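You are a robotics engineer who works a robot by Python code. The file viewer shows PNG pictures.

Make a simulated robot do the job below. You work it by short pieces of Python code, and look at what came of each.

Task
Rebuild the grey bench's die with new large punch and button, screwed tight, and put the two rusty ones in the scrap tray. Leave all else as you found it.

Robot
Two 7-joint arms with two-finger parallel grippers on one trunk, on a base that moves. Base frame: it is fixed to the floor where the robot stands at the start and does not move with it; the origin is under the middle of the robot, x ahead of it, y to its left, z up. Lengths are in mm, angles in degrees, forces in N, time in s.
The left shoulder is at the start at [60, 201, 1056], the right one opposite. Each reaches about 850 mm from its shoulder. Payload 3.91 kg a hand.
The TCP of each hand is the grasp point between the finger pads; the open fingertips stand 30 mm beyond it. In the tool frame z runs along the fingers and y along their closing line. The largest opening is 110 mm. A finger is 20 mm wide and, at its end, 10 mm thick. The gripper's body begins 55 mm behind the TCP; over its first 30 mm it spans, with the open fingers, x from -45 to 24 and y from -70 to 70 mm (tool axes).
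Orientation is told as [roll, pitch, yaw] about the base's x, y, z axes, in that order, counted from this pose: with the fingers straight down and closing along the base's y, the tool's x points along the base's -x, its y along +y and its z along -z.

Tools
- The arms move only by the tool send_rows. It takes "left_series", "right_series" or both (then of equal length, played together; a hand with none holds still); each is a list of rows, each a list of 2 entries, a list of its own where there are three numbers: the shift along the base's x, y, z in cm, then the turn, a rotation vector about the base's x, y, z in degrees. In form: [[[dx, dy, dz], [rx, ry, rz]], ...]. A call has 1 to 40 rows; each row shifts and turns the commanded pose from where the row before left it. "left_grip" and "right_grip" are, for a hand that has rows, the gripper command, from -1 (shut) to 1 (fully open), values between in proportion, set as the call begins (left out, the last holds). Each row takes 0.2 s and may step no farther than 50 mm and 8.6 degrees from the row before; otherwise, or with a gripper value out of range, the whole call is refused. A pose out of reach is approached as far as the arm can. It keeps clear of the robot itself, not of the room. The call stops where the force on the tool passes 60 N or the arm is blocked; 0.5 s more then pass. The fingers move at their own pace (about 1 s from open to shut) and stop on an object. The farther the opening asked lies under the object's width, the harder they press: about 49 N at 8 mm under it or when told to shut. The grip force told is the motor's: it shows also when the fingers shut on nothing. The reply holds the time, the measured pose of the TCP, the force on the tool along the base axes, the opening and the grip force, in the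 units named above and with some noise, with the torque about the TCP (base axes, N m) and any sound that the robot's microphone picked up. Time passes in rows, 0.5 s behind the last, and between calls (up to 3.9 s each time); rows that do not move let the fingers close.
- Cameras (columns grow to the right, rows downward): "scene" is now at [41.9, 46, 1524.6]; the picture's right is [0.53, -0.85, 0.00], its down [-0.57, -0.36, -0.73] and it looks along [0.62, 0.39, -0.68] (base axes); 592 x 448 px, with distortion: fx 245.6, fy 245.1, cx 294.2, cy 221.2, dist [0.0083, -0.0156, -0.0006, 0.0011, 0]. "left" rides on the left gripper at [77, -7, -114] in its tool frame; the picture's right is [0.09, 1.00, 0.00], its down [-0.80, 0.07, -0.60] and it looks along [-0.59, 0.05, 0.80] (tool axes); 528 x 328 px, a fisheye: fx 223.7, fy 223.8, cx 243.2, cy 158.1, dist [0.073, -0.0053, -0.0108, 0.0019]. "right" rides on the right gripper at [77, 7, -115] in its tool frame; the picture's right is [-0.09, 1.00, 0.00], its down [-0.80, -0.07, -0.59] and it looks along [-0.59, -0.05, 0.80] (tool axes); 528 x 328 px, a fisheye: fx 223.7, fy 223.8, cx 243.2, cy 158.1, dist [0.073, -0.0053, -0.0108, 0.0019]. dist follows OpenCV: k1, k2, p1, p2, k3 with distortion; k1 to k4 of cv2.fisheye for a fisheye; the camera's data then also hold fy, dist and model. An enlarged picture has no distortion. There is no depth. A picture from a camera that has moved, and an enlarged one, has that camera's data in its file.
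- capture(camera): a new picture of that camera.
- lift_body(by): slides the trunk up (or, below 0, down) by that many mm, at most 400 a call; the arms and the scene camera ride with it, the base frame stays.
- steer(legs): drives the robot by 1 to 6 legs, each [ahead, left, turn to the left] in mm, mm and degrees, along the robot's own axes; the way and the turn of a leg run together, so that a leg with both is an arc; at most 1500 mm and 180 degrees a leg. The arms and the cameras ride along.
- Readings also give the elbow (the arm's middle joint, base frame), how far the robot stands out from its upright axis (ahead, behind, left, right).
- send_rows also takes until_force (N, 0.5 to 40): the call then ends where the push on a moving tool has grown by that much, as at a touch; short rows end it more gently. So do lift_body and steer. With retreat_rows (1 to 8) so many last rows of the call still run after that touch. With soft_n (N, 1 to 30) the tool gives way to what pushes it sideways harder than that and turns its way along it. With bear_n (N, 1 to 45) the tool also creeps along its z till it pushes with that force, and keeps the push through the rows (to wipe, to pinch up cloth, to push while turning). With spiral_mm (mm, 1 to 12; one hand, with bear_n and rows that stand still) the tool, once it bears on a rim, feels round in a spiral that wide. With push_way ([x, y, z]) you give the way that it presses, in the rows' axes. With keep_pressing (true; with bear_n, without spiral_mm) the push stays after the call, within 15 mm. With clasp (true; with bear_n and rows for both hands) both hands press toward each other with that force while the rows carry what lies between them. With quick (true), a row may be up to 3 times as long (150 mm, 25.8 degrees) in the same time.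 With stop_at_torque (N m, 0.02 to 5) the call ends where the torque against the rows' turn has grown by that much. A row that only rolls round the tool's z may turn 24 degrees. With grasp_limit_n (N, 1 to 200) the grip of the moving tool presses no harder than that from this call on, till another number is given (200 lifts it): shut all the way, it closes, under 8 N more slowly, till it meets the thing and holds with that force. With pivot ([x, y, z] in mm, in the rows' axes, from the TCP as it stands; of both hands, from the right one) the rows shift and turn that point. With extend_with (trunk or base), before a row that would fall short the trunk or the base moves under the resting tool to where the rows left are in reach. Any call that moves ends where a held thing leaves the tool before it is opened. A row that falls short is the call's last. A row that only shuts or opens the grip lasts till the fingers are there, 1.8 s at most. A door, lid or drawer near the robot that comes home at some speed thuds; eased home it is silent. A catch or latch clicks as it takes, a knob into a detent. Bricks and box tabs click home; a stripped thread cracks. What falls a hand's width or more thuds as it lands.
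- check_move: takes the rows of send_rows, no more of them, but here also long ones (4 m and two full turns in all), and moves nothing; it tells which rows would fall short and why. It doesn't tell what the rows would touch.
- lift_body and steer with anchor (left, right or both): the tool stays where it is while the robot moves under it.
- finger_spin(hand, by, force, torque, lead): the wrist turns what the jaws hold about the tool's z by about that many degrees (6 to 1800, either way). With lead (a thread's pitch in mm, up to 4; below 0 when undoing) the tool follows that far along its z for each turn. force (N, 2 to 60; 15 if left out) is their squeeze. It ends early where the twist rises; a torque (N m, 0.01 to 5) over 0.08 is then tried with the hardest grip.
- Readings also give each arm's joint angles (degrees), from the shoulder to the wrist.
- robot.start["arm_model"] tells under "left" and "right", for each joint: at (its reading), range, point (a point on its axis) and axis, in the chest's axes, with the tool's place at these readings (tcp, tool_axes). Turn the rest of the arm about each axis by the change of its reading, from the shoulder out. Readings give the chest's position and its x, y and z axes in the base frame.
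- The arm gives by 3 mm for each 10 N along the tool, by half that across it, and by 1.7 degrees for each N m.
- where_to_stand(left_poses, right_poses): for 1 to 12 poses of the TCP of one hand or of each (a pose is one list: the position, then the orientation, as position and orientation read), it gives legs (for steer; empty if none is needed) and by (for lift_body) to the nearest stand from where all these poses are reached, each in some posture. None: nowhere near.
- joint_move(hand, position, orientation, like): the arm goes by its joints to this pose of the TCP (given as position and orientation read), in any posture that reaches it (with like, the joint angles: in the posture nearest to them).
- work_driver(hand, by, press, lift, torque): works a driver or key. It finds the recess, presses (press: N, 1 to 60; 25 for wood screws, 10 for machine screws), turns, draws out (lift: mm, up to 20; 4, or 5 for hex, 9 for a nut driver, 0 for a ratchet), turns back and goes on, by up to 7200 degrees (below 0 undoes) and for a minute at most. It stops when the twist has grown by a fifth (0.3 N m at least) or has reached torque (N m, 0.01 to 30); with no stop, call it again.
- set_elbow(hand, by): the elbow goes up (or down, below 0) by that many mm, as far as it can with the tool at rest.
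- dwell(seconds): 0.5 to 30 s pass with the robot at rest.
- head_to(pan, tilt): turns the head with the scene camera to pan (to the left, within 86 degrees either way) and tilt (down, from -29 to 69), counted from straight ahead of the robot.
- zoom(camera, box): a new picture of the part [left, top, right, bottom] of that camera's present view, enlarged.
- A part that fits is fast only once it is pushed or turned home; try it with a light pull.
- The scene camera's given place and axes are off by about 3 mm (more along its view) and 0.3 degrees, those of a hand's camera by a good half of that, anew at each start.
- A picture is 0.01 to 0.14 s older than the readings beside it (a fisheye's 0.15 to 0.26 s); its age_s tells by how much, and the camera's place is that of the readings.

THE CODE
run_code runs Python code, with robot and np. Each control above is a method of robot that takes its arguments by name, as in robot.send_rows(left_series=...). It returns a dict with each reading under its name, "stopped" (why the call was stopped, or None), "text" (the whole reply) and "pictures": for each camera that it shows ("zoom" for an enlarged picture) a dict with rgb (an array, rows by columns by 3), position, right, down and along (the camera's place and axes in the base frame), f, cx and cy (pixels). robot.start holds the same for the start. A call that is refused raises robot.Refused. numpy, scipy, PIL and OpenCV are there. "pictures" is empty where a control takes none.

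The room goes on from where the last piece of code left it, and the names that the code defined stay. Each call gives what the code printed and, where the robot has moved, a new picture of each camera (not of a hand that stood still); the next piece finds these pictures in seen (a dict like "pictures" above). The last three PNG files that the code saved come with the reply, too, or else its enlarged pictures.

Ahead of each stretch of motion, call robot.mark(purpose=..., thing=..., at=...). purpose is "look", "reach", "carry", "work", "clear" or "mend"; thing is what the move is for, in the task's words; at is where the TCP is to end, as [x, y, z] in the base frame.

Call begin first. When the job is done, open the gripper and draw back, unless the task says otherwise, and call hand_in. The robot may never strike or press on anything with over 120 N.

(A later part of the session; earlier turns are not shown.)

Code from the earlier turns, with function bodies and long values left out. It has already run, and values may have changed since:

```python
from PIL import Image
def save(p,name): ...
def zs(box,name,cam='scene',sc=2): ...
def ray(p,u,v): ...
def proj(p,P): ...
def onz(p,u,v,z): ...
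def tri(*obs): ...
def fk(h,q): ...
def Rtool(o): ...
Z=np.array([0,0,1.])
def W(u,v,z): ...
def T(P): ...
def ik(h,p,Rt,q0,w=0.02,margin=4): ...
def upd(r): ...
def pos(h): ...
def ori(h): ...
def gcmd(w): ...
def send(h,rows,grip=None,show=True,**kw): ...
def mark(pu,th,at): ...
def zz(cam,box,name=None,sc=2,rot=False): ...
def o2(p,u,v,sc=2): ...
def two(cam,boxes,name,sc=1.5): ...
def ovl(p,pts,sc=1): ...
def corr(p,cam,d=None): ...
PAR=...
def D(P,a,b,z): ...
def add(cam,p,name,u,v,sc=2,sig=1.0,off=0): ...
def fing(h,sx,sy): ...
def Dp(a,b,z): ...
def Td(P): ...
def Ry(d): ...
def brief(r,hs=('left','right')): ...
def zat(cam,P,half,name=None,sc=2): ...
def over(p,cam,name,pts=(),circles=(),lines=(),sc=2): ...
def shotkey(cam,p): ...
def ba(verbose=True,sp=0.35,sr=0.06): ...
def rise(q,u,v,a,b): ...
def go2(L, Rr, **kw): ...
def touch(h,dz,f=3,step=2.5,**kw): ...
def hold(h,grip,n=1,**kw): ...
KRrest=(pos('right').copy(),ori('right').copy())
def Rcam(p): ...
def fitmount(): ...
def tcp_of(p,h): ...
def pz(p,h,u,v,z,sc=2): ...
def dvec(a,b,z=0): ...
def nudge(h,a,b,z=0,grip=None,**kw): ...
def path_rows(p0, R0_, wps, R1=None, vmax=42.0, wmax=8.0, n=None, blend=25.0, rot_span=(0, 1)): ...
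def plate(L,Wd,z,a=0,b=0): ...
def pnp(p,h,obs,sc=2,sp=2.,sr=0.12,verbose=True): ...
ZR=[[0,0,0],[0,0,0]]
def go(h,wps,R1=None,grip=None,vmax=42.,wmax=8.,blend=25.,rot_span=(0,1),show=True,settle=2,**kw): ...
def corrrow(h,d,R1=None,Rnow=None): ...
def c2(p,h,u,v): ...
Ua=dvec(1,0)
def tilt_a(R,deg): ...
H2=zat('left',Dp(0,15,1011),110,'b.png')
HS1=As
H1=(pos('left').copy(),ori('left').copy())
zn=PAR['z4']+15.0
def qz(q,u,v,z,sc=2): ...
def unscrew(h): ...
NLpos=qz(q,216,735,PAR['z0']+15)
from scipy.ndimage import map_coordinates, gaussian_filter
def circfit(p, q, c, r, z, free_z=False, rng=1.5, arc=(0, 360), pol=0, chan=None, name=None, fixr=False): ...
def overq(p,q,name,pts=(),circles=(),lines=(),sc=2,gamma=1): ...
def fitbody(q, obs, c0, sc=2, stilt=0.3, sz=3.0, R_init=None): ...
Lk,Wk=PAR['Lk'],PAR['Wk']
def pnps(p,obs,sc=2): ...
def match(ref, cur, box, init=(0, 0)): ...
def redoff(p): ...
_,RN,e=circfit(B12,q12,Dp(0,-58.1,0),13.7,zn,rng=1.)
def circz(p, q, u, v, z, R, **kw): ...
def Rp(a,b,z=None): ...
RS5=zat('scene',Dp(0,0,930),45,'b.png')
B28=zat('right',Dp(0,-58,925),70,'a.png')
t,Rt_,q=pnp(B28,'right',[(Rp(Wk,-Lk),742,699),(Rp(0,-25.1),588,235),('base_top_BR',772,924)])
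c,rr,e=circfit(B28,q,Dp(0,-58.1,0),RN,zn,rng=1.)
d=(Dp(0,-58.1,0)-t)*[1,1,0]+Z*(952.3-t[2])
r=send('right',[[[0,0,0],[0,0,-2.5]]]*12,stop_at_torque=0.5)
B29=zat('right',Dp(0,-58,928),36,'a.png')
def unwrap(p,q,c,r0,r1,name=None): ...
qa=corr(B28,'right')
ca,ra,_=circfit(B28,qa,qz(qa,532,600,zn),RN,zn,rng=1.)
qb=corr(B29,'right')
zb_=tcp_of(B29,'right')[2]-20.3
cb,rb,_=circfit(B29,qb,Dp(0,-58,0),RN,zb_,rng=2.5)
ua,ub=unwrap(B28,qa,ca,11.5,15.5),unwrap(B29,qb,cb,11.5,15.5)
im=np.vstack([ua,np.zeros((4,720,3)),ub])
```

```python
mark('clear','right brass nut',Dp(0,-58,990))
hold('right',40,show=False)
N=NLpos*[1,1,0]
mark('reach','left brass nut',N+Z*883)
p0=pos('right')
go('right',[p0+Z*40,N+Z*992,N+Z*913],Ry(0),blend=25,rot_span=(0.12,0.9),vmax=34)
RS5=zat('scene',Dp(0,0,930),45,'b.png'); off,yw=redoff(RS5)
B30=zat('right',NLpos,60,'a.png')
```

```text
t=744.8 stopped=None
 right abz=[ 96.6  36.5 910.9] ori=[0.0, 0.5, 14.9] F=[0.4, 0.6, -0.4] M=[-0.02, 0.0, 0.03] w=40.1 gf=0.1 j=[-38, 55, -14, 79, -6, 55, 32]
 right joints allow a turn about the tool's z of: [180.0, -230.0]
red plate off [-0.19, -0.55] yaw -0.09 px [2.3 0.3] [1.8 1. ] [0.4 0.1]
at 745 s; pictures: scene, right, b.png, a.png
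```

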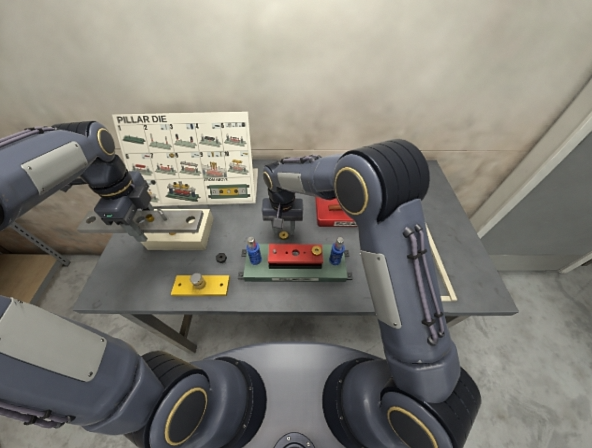

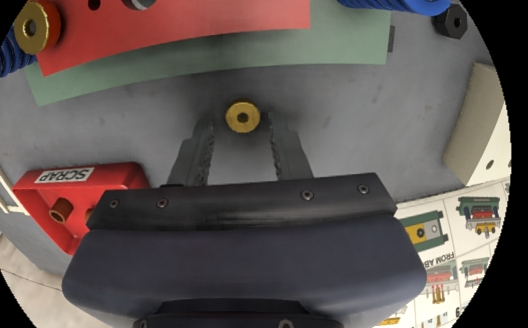

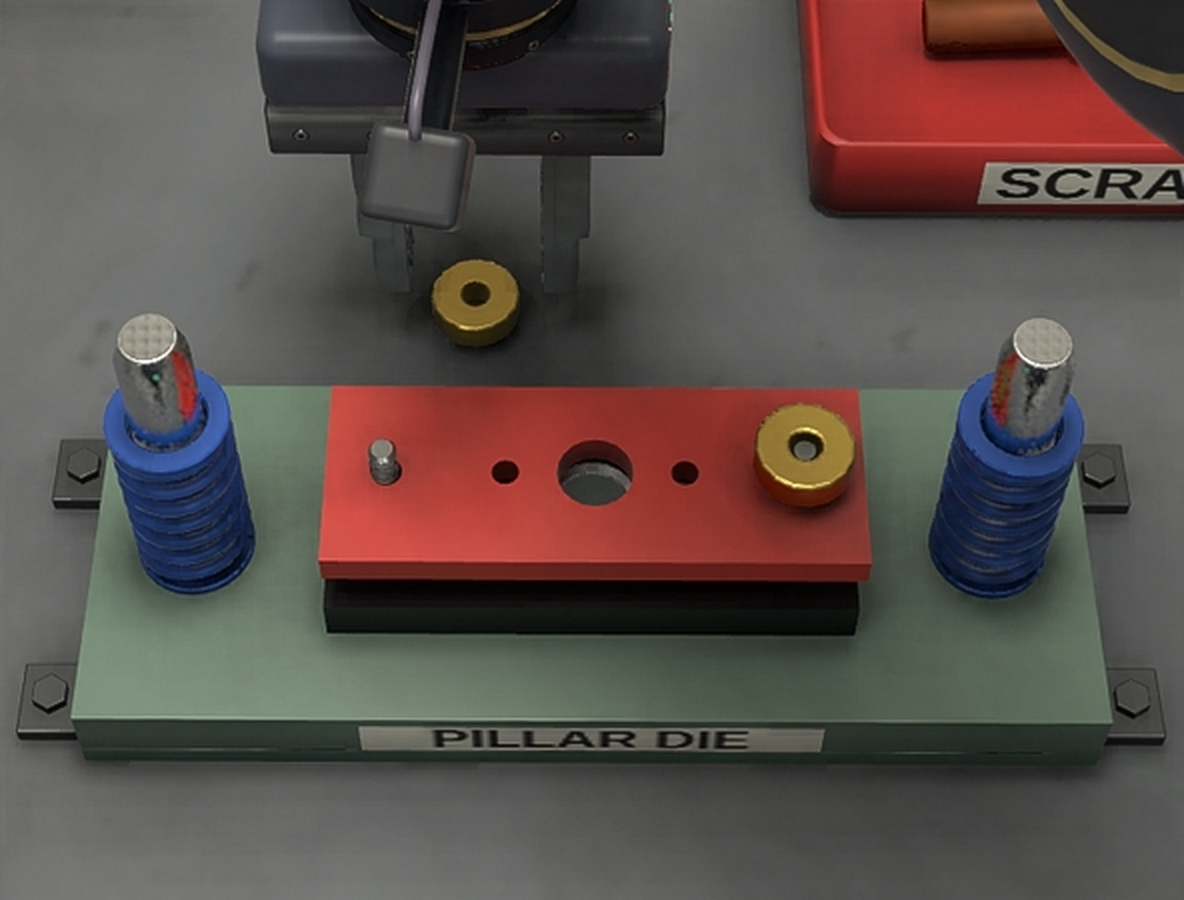

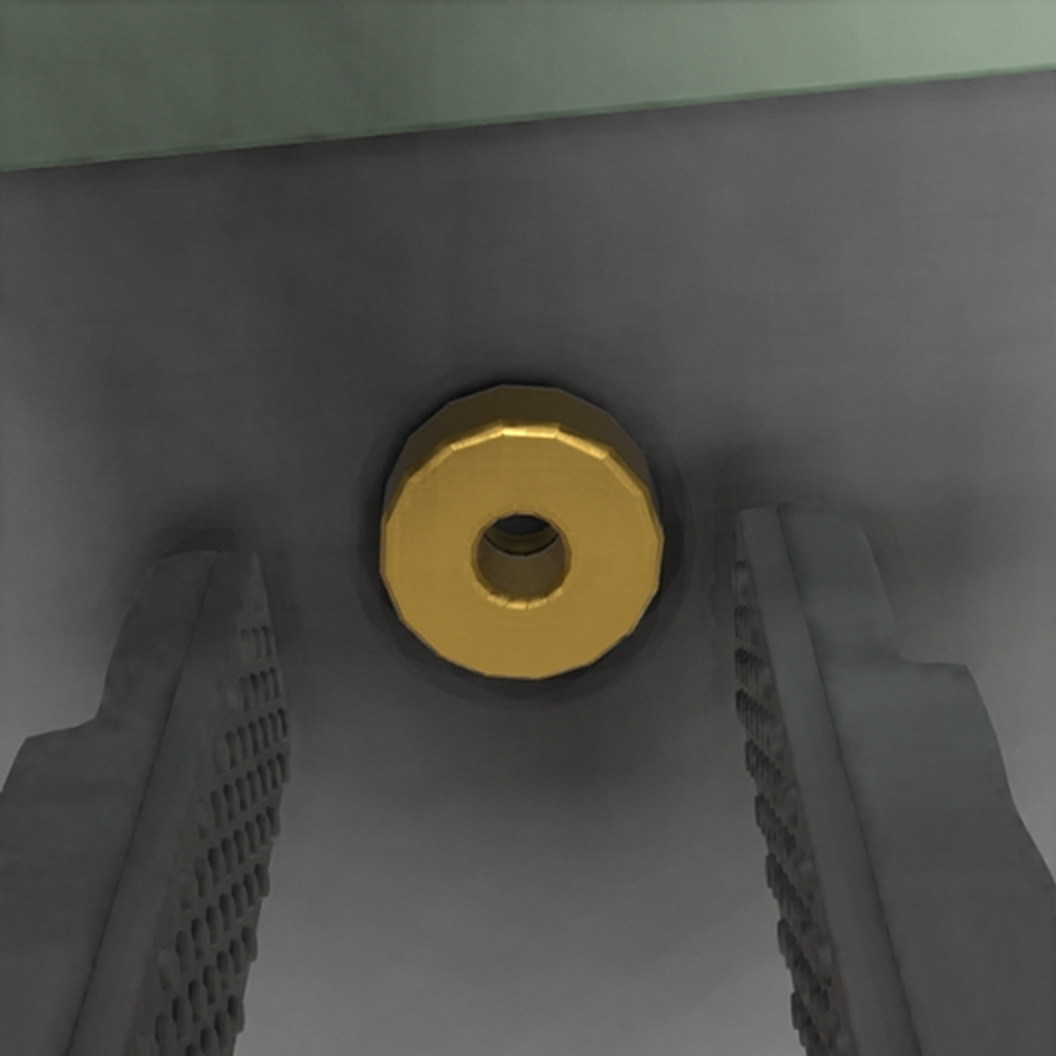

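```python
q=corr(B30,'right'); tc=tcp_of(B30,'right')
c,rr,e=circfit(B30,q,qz(q,522,560,863.3),RN,863.3,rng=1.); print(Td(c),rr,e,'tcp',Td(tc))
d=c+Z*19.5-tc
go('right',[pos('right')+d*[1,1,.3],pos('right')+d],Ry(0),vmax=10,settle=0)
hold('right',0,n=3)
mark('carry','left brass nut',Dp(0,58.1,958))
p0=pos('right')
go('right',[p0+Z*102,Dp(0,58.1,985),Dp(0,58.1,969)],Ry(35),blend=25,vmax=30,settle=3,rot_span=(0.2,0.9))
B31=zat('right',Dp(0,40,925),80,'a.png')
RS6=zat('scene',Dp(0,58,935),22,'b.png')
```

```text
[ 98.1  36.5 863.3] 13.461328137391032 0.12401387786880669 tcp [ 96.5  35.4 911.3]
t=746.3 stopped=None
 right abz=[ 99.7  36.  884. ] ori=[-0.1, 0.1, 15.1] F=[0.0, 0.6, 1.0] M=[-0.05, -0.01, 0.01] w=40.1 gf=0.1 j=[-37, 58, -14, 80, -6, 51, 32]
 right joints allow a turn about the tool's z of: [180.0, -240.0]
t=747.5 stopped=None
 right abz=[ 99.6  36.  884. ] ori=[-0.2, -0.3, 15.0] F=[0.2, -0.6, -0.5] M=[-0.01, -0.04, 0.02] w=26.5 gf=48.3 j=[-37, 58, -14, 80, -6, 51, 33]
 right joints allow a turn about the tool's z of: [180.0, -240.0]
t=750.2 stopped=None
 right abz=[ -0.3  58.1 968.9] ori=[0.2, 0.4, 50.3] F=[-0.7, -0.2, -0.4] M=[-0.03, 0.04, 0.02] w=26.5 gf=48.9 j=[-44, 42, -5, 95, -13, 56, 13]
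 right joints allow a turn about the tool's z of: [210.0, -220.0]
at 750 s; pictures: scene, right, a.png, b.png
```

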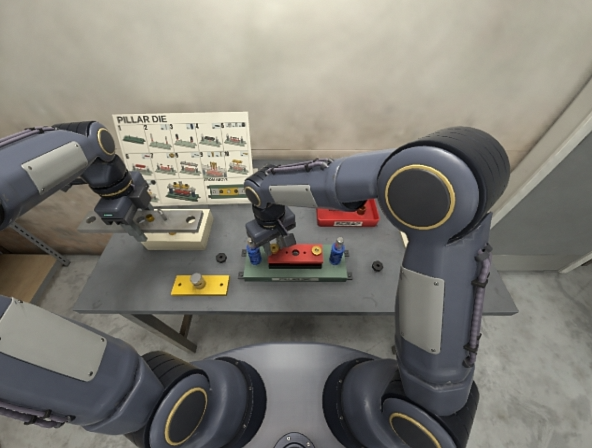

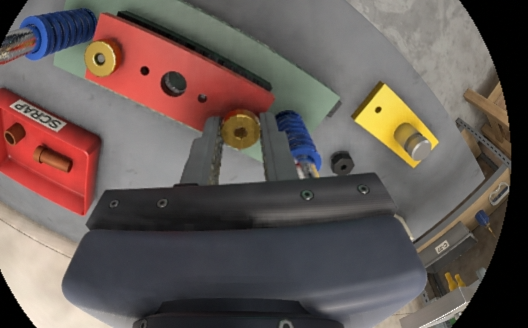

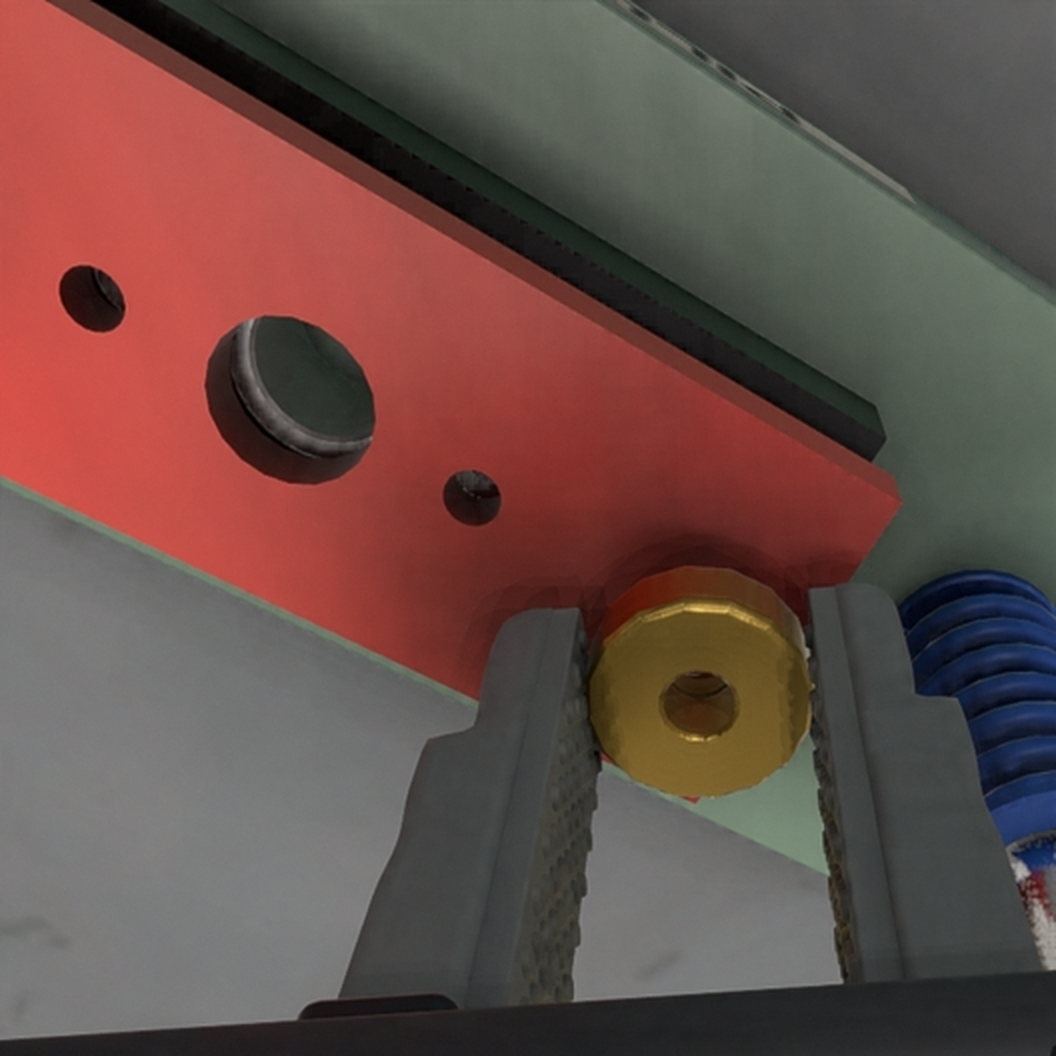

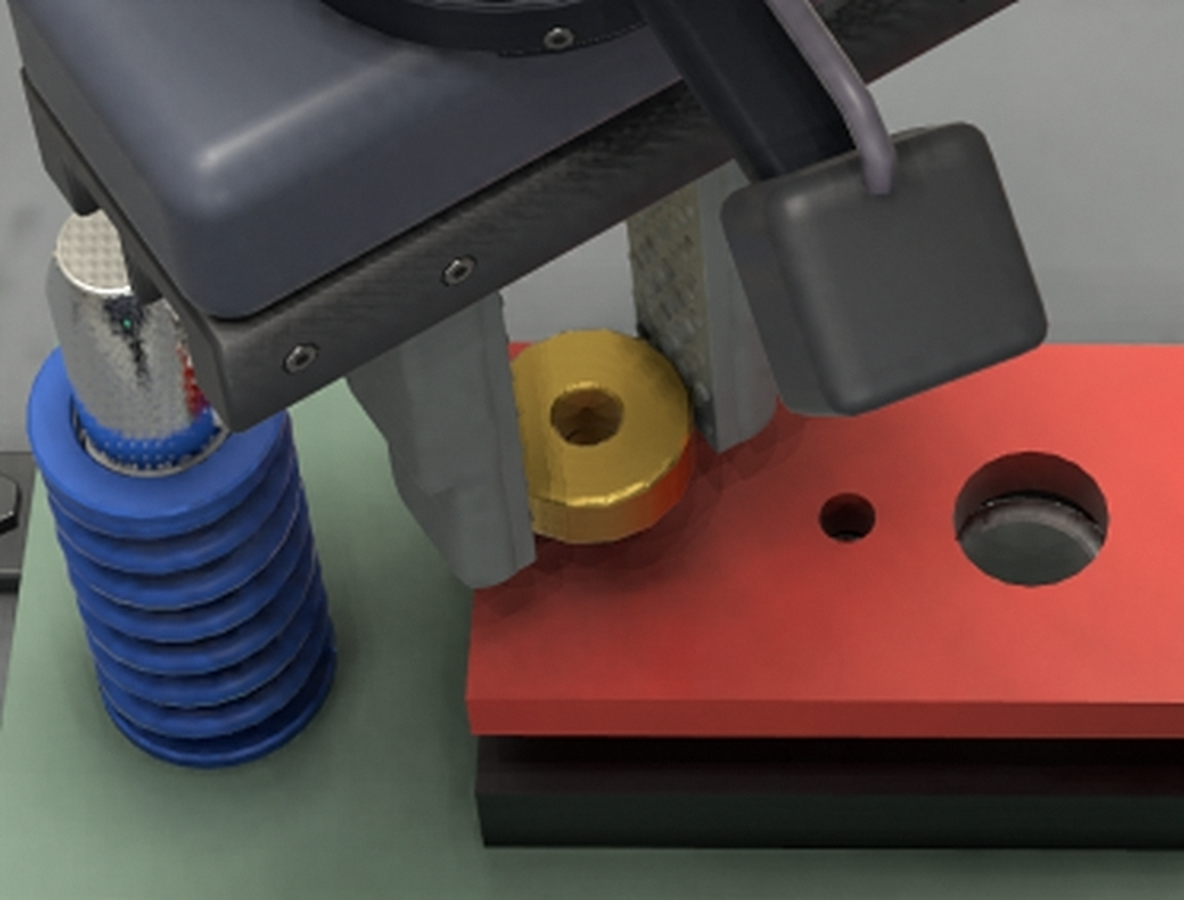

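```python
t,Rt_,q=pnp(B31,'right',[(Rp(-Wk,Lk),902,503),(Rp(Wk,Lk),697,803),(Rp(0,0),291,400),(Rp(0,-25.1),93,298),(Rp(0,25.1),472,497)])
qs=pnps(RS6,[(Rp(-Wk,Lk),467,700),(Rp(0,0),1031,519),(Rp(0,25.1),847,518)])
X,e=tri(o2(q,699,706),o2(qs,587,414)); print('nut top',np.round(Td(X),2).tolist(),e,'below tcp',t[2]-X[2])
for dz in (19.5,20.5): print(Td(qz(q,699,706,t[2]-dz)),Td(qz(qs,587,414,t[2]-dz)))
```

```text
pnp tcp [-2.29, 58.4, 968.15] ori [0.14, 0.41, 50.15] cam-derived [ -4.1  59.2 968.9] read [ -0.3  58.1 968.9] res 1.0
scene fit [-0.15, -0.16, 0.14, -0.0, 0.0, 0.05] 1.5
nut top [-2.69, 57.96, 948.63] [0.08, 0.08] below tcp 19.51545366673554
[ -2.8  57.9 948.6] [ -2.6  58.  948.6]
[ -2.3  58.2 947.6] [ -2.   58.1 947.6]
at 750 s; pictures: none, as the robot has not moved
```

```python
mark('work','left brass nut',Dp(0,58.1,953))
z_0=pos('right')[2]
rows=[corrrow('right',dvec(2.6,0.1,-1.0))]+[[[0,0,-0.15],[0,0,0]]]*10
r=send('right',rows,until_force=4); print('went down',z_0-pos('right')[2])
B32=zat('right',Dp(0,40,925),80,'a.png')
RS7=zat('scene',Dp(0,58,935),22,'b.png')
```

```text
t=752.3 stopped=stopped in row 8 (right hand): the force on the tool changed by as much as was asked; the commanded pose now lies on the row's line, as far along as the tool got
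 right abz=[  0.9  59.  957.6] ori=[0.0, 0.6, 50.2] F=[-2.9, -3.0, -2.4] M=[-0.07, 0.05, -0.02] w=26.5 gf=49.6 j=[-43, 43, -5, 94, -13, 55, 13]
 right joints allow a turn about the tool's z of: [210.0, -220.0] | stopped in row 8 (right hand): the force on the tool changed by as much as was asked; the commanded pose now lies on the row's line, as far along as the tool got
went down 11.299999999999955
at 752 s; pictures: scene, right, a.png, b.png
```

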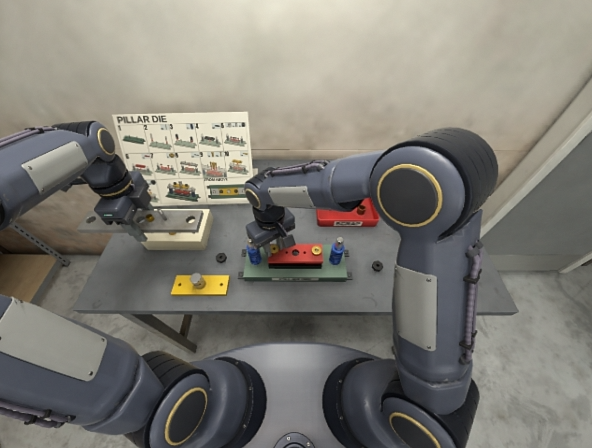

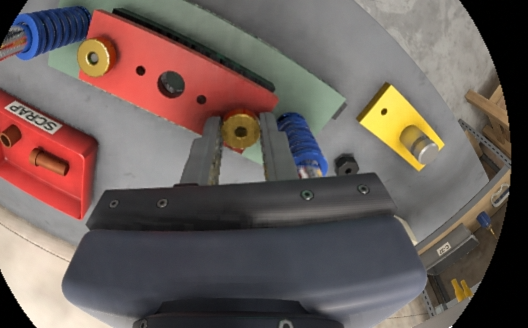

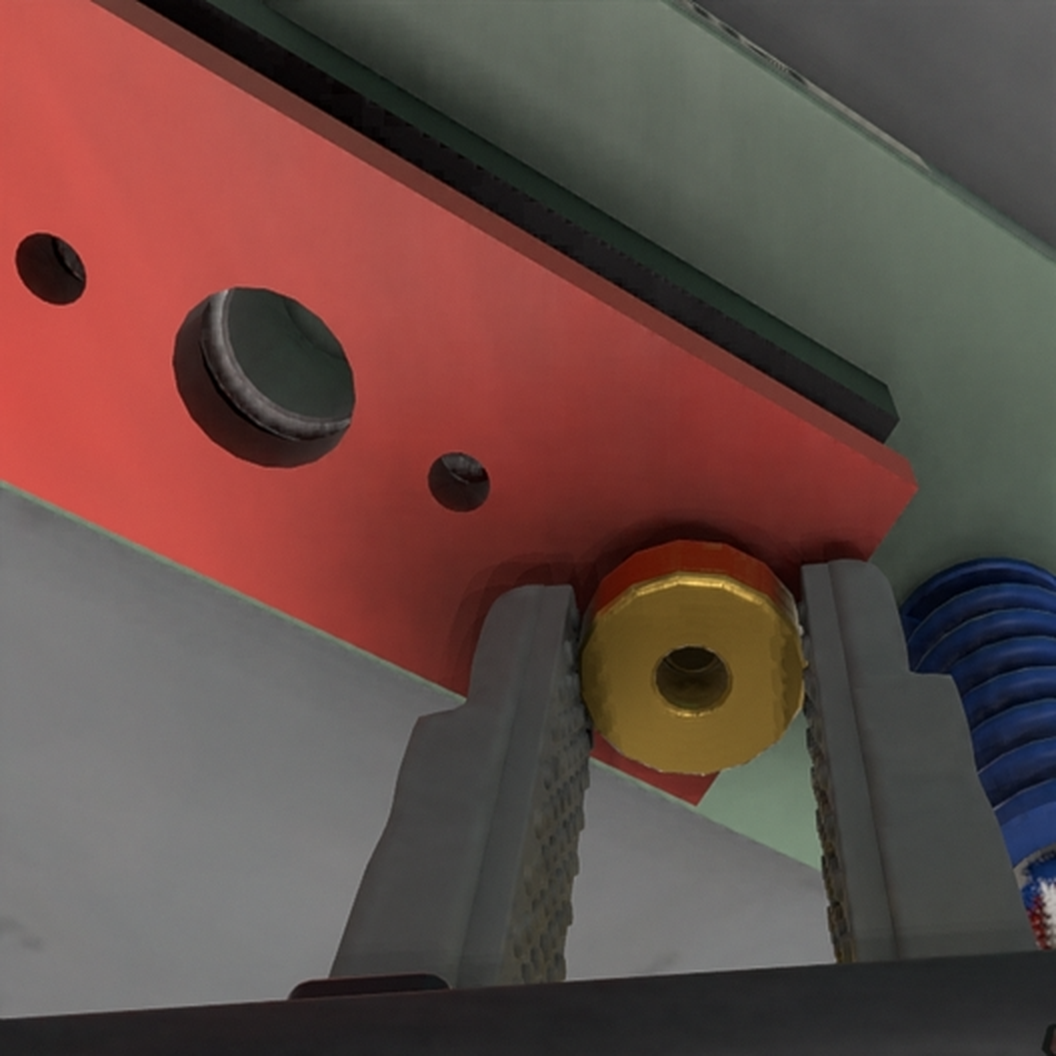

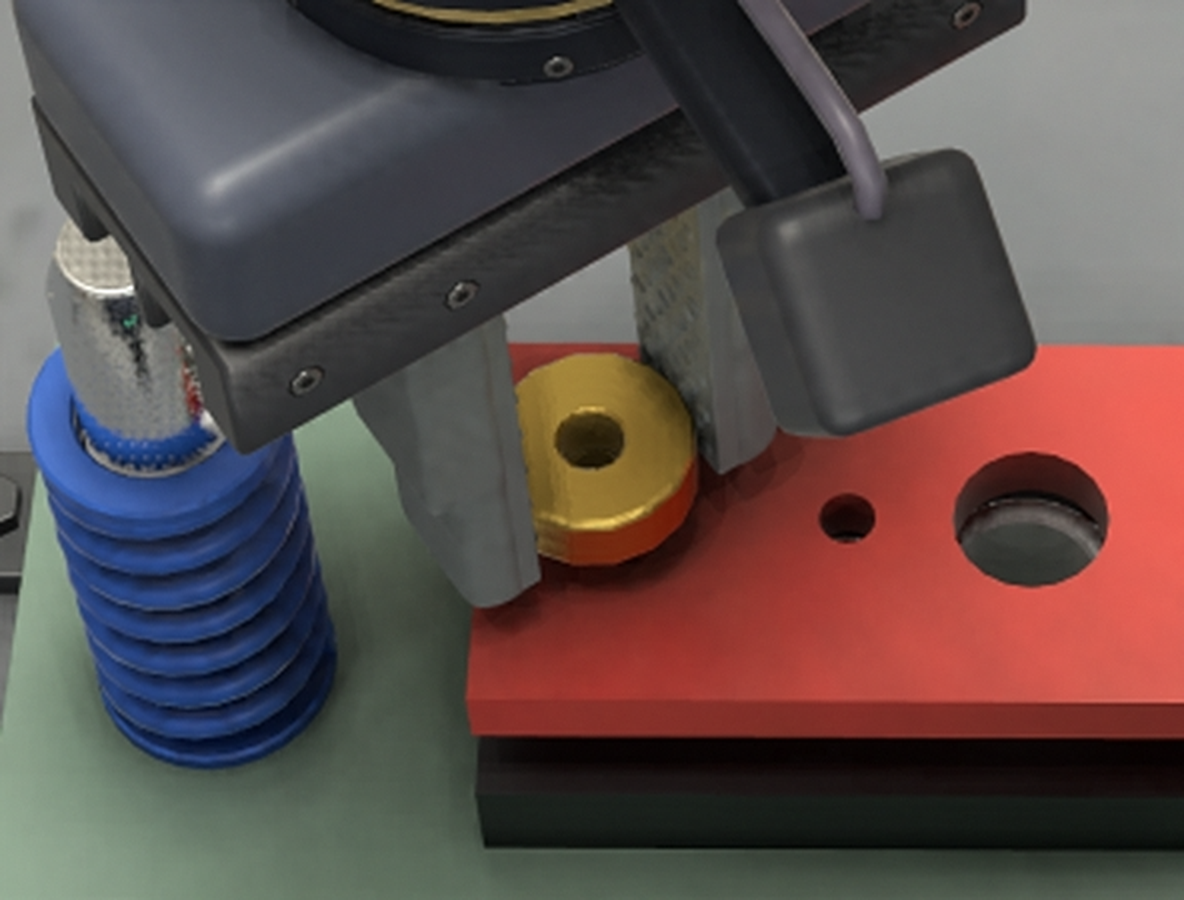

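```python
tot=0
for i in range(2):
    r=upd(robot.finger_spin(hand='right',by=1800 if i==0 else 720,force=20,torque=0.5,lead=1.25)); brief(r,('right',))
    if r['stopped']: break
B33=zat('right',Dp(0,58,925),70,'a.png')
RS7=zat('scene',Dp(0,0,930),45,'b.png')
```

```text
t=812.0 stopped=None
 right abz=[  0.8  57.9 956.2] ori=[-0.7, -0.2, -140.5] F=[0.3, 0.1, -0.3] M=[0.0, 0.02, 0.0] w=41.7 gf=0.0 j=[-71, 54, -48, 95, 26, 57, 172]
 fingers rolled: 1090.0 | strokes: 7
t=876.3 stopped=the twist at the wrist rose to the torque asked for
 right abz=[  0.9  58.4 956.5] ori=[-0.4, 0.0, -29.8] F=[-0.4, 0.4, -0.4] M=[0.03, -0.04, -0.01] w=41.2 gf=0.1 j=[-54, 45, -20, 95, -1, 53, 83]
 fingers rolled: 610.0 | strokes: 7 | stopped: the twist at the wrist rose to the torque asked for
at 876 s; pictures: scene, right, a.png, b.png
```

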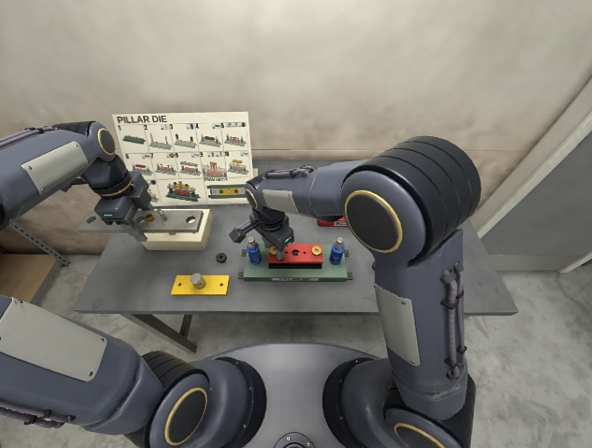

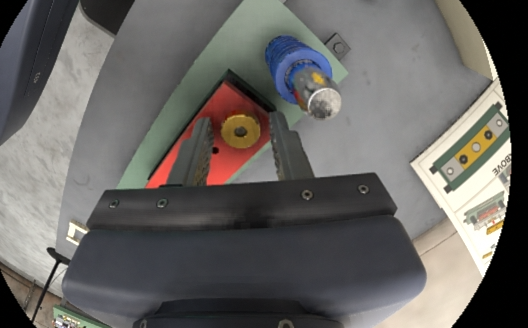

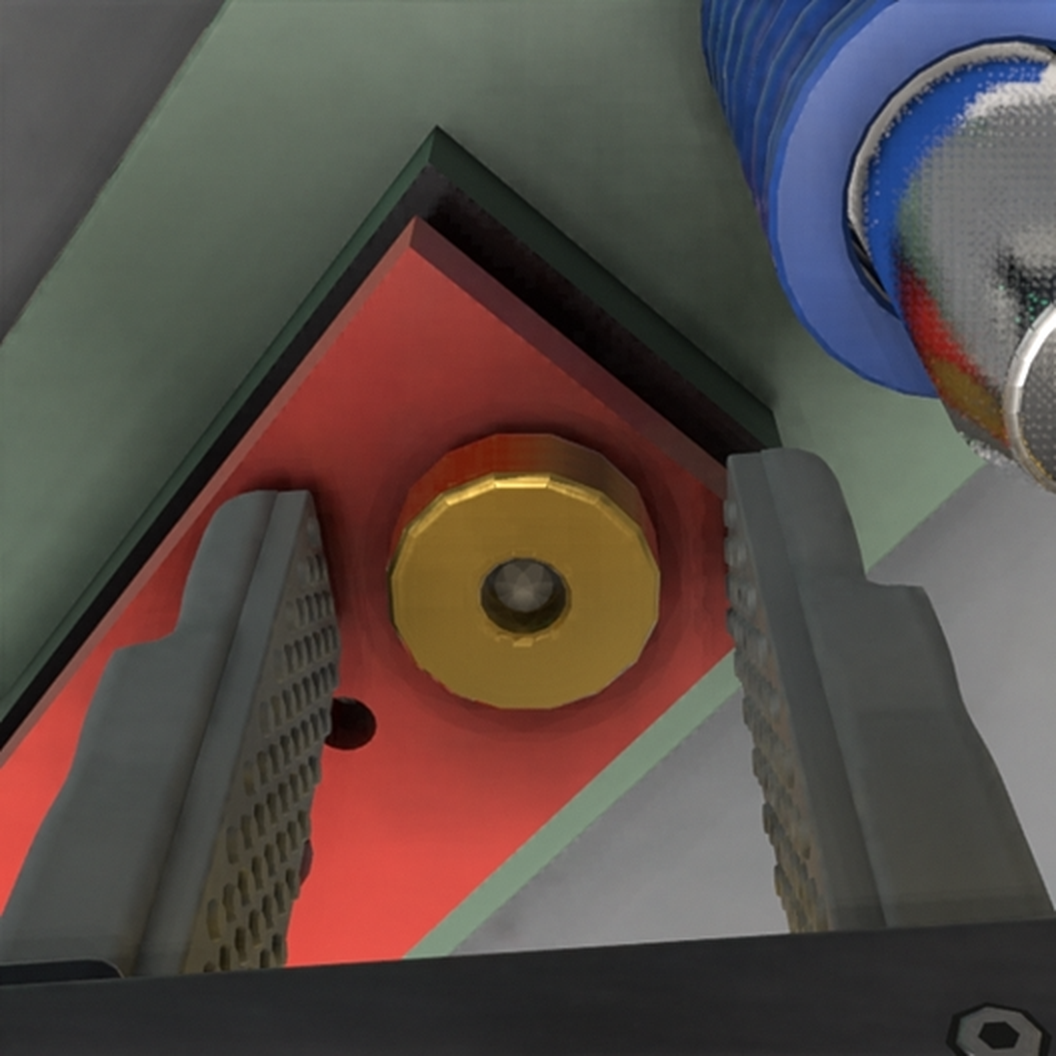

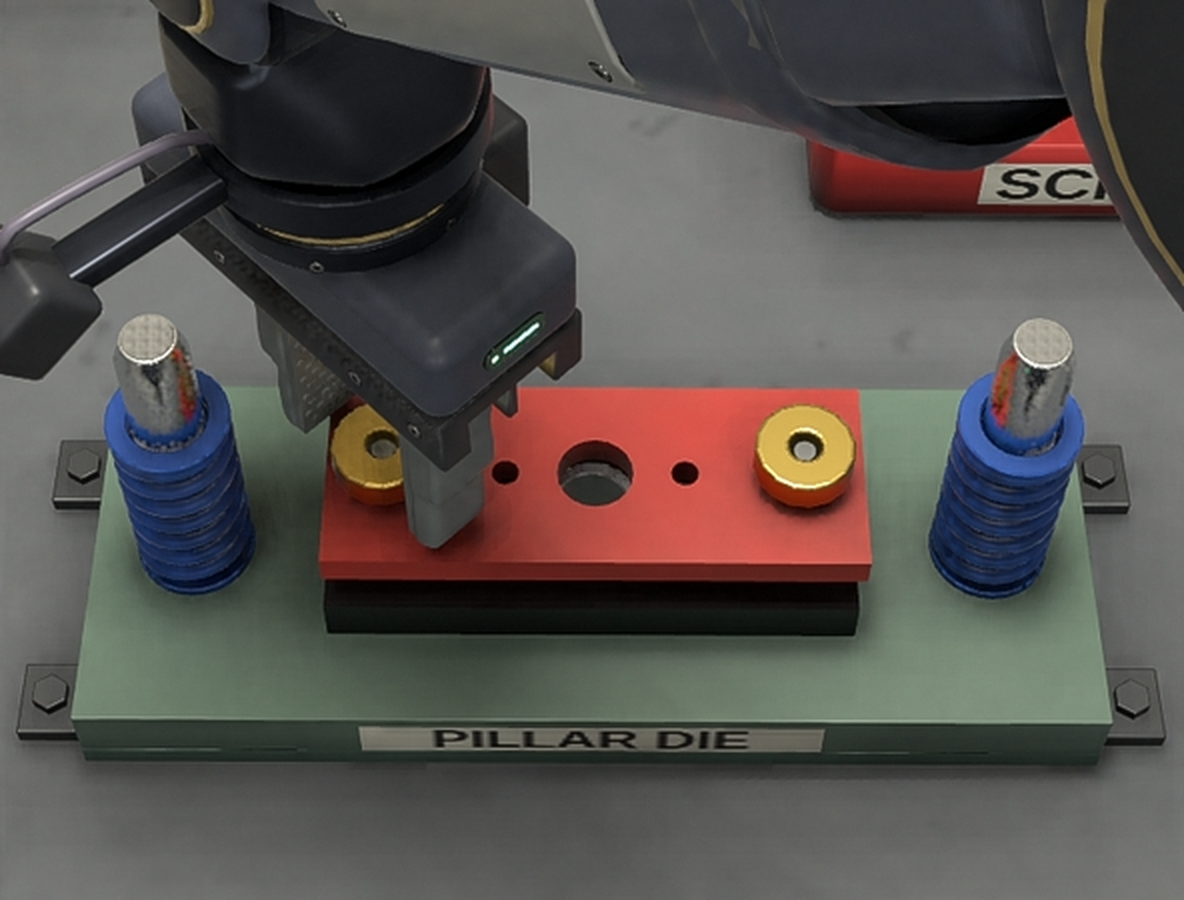

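```python
mark('carry','grey punch holder plate',Dp(0,-1,1003))
pr=pos('right'); K=KRrest[0]*[1,1,0]
rowsR=path_rows(pr,ori('right'),[pr+Z*80,K+Z*1040,K+Z*925],Ry(90),blend=35,rot_span=(0.1,0.95))
rowsL=path_rows(pos('left'),ori('left'),[Dp(0,-1.5,1064),Dp(0,-1.5,1003)],H1[1],blend=25,vmax=34)
n=max(len(rowsR),len(rowsL)+10)+3
rowsL=[ZR]*10+rowsL; rowsL+=[ZR]*(n-len(rowsL)); rowsR+=[ZR]*(n-len(rowsR)); print(n)
print(robot.check_move(left_series=rowsL,right_series=rowsR)['text'])
r=upd(robot.send_rows(left_series=rowsL,right_series=rowsR,right_grip=gcmd(46))); brief(r)
HS2=zat('scene',Dp(0,0,960),45,'a.png')
H3=zat('left',Dp(0,15,1009),110,'b.png')
```

```text
28
every row is in reach
t=882.7 stopped=None
 left abz=[   2.7   -2.  1003.9] ori=[-0.1, 0.3, -74.7] F=[-0.5, -0.8, -16.2] M=[-0.05, 0.0, 0.02] w=56.0 gf=48.7 j=[-46, 34, -14, 98, -10, 59, -50]
 right abz=[ -10.3 -239.3  925.1] ori=[0.4, -0.2, 104.6] F=[-0.2, 0.5, -0.5] M=[-0.02, 0.0, -0.02] w=46.0 gf=0.1 j=[-9, 21, -13, 117, -22, 43, -75]
 left joints allow a turn about the tool's z of: [160.0, -280.0] | right joints allow a turn about the tool's z of: [310.0, -110.0]
at 883 s; pictures: scene, right, left, a.png, b.png
```

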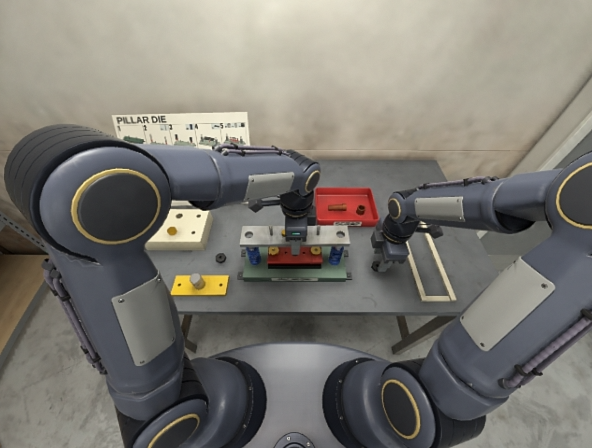

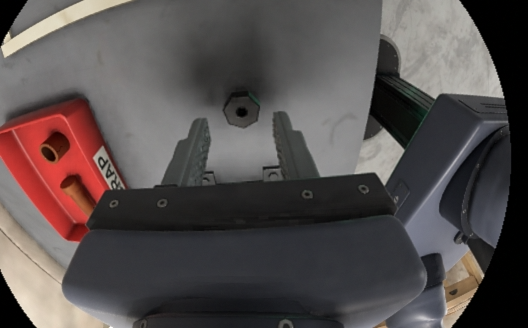

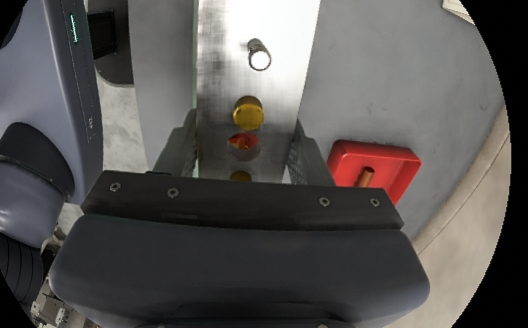

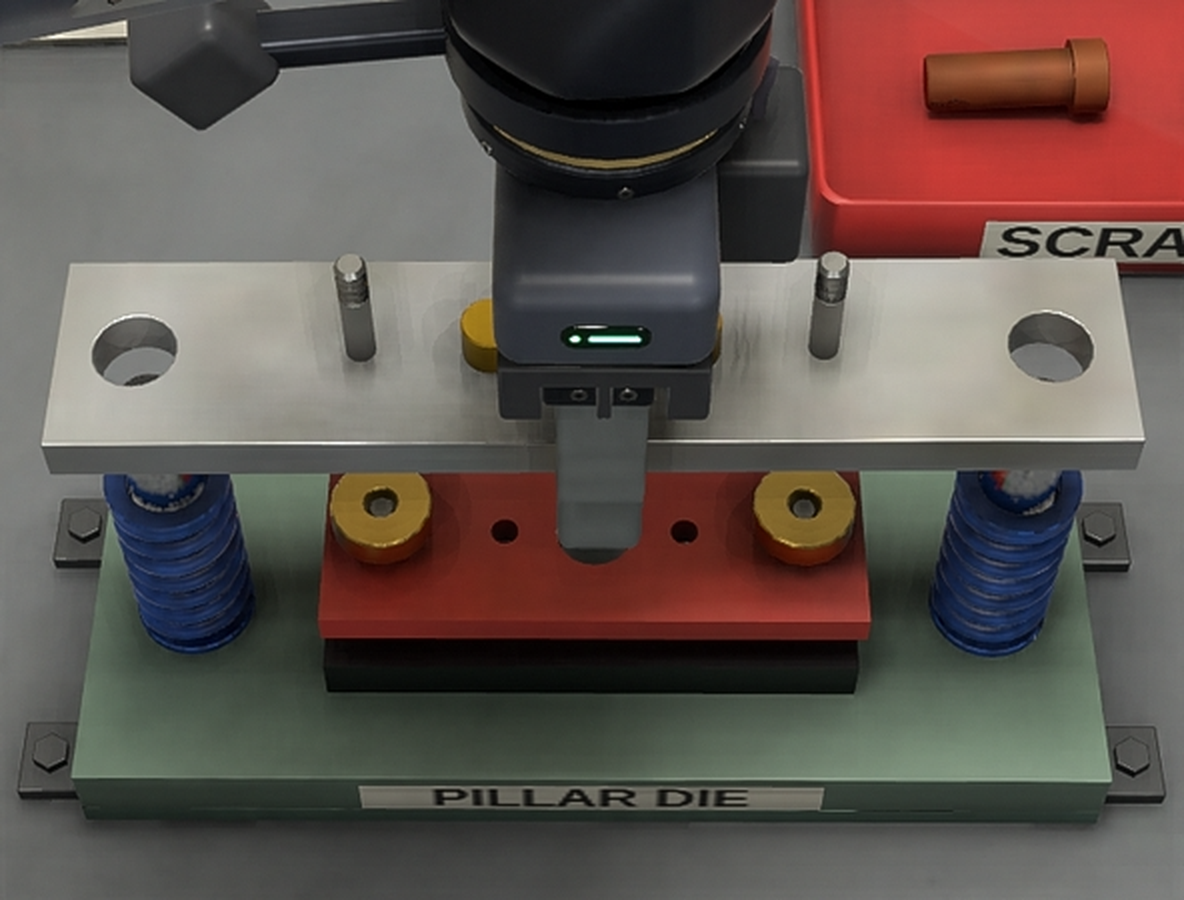

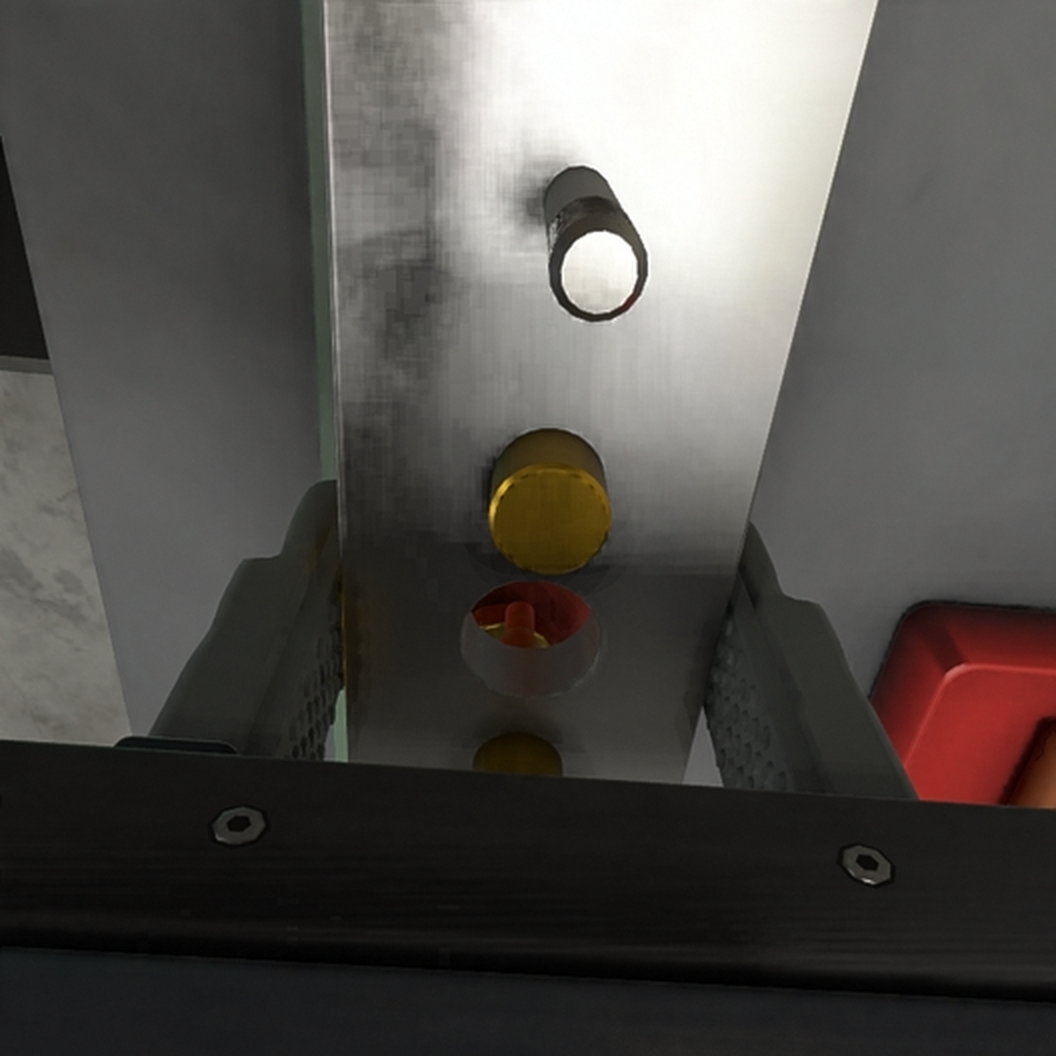

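```python
Lg=PAR['Lg']
SREF2=[('base_top_FL',72,778),('base_top_FR',1112,782),(Dp(0,58.1,zn),381,503),(Dp(0,-58.1,zn),804,504)]
qs=pnps(HS2,SREF2)
c,rv=fitbody(qs,[((Wk,Lg,0),70,264),((Wk,-Lg,0),1116,259),((-Wk,Lg,0),42,443),((-Wk,-Lg,0),1144,438),((0,115.2,0),134,350),((0,-115.2,0),1051,346),((0,58.1,36),351,265),((0,-58.1,36),833,262)],Dp(0,0,1006),stilt=.5,sz=2)
qs1=pnps(HS1,SREF2)
fitbody(qs1,[((Wk,Lg,0),64,261),((Wk,-Lg,0),1116,263),((-Wk,Lg,0),34,442),((-Wk,-Lg,0),1145,444),((0,115.2,0),128,349),((0,-115.2,0),1051,350),((0,58.1,36),346,263),((0,-58.1,36),833,264)],Dp(0,0,1008),stilt=.5,sz=2)
print(Td(tcp_of(H3,'left')),Td(tcp_of(H2,'left')))
```

```text
scene fit [0.05, -0.09, 0.03, 0.02, -0.0, 0.0] 1.3
body [2.2, 0.21, 1004.62] rot(a,b,z) [-0.36, 0.12, 0.3] res 1.3
scene fit [0.13, -0.14, -0.25, 0.01, 0.0, 0.0] 1.2
body [-0.48, 0.9, 1007.82] rot(a,b,z) [-0.05, 0.22, 0.08] res 0.7
[   2.    -1.4 1002. ] [  -0.1    0.6 1004.6]
at 883 s; pictures: none, as the robot has not moved
```

```python
mark('work','grey punch holder plate',Dp(0,-1.5,958))
rvv=Ua*0.3+Z*(-0.3)
rows=[[[float(x)/10 for x in dvec(-2.2,-0.6,-2)],[float(x) for x in rvv]]]+[[[0,0,-0.3],[0,0,0]]]*10+[ZR]*2
r=send('left',rows,until_force=10)
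HS3=zat('scene',Dp(0,0,960),45,'a.png')
H4=zat('left',Dp(0,-10,940),45,'b.png')
```

```text
t=885.4 stopped=None
 left abz=[ -1.7  -2.2 972.4] ori=[-0.2, 0.8, -75.0] F=[0.8, 0.2, -16.2] M=[-0.05, -0.01, 0.04] w=56.0 gf=49.1 j=[-46, 37, -15, 101, -9, 54, -50]
 left joints allow a turn about the tool's z of: [160.0, -280.0]
at 885 s; pictures: scene, left, a.png, b.png
```

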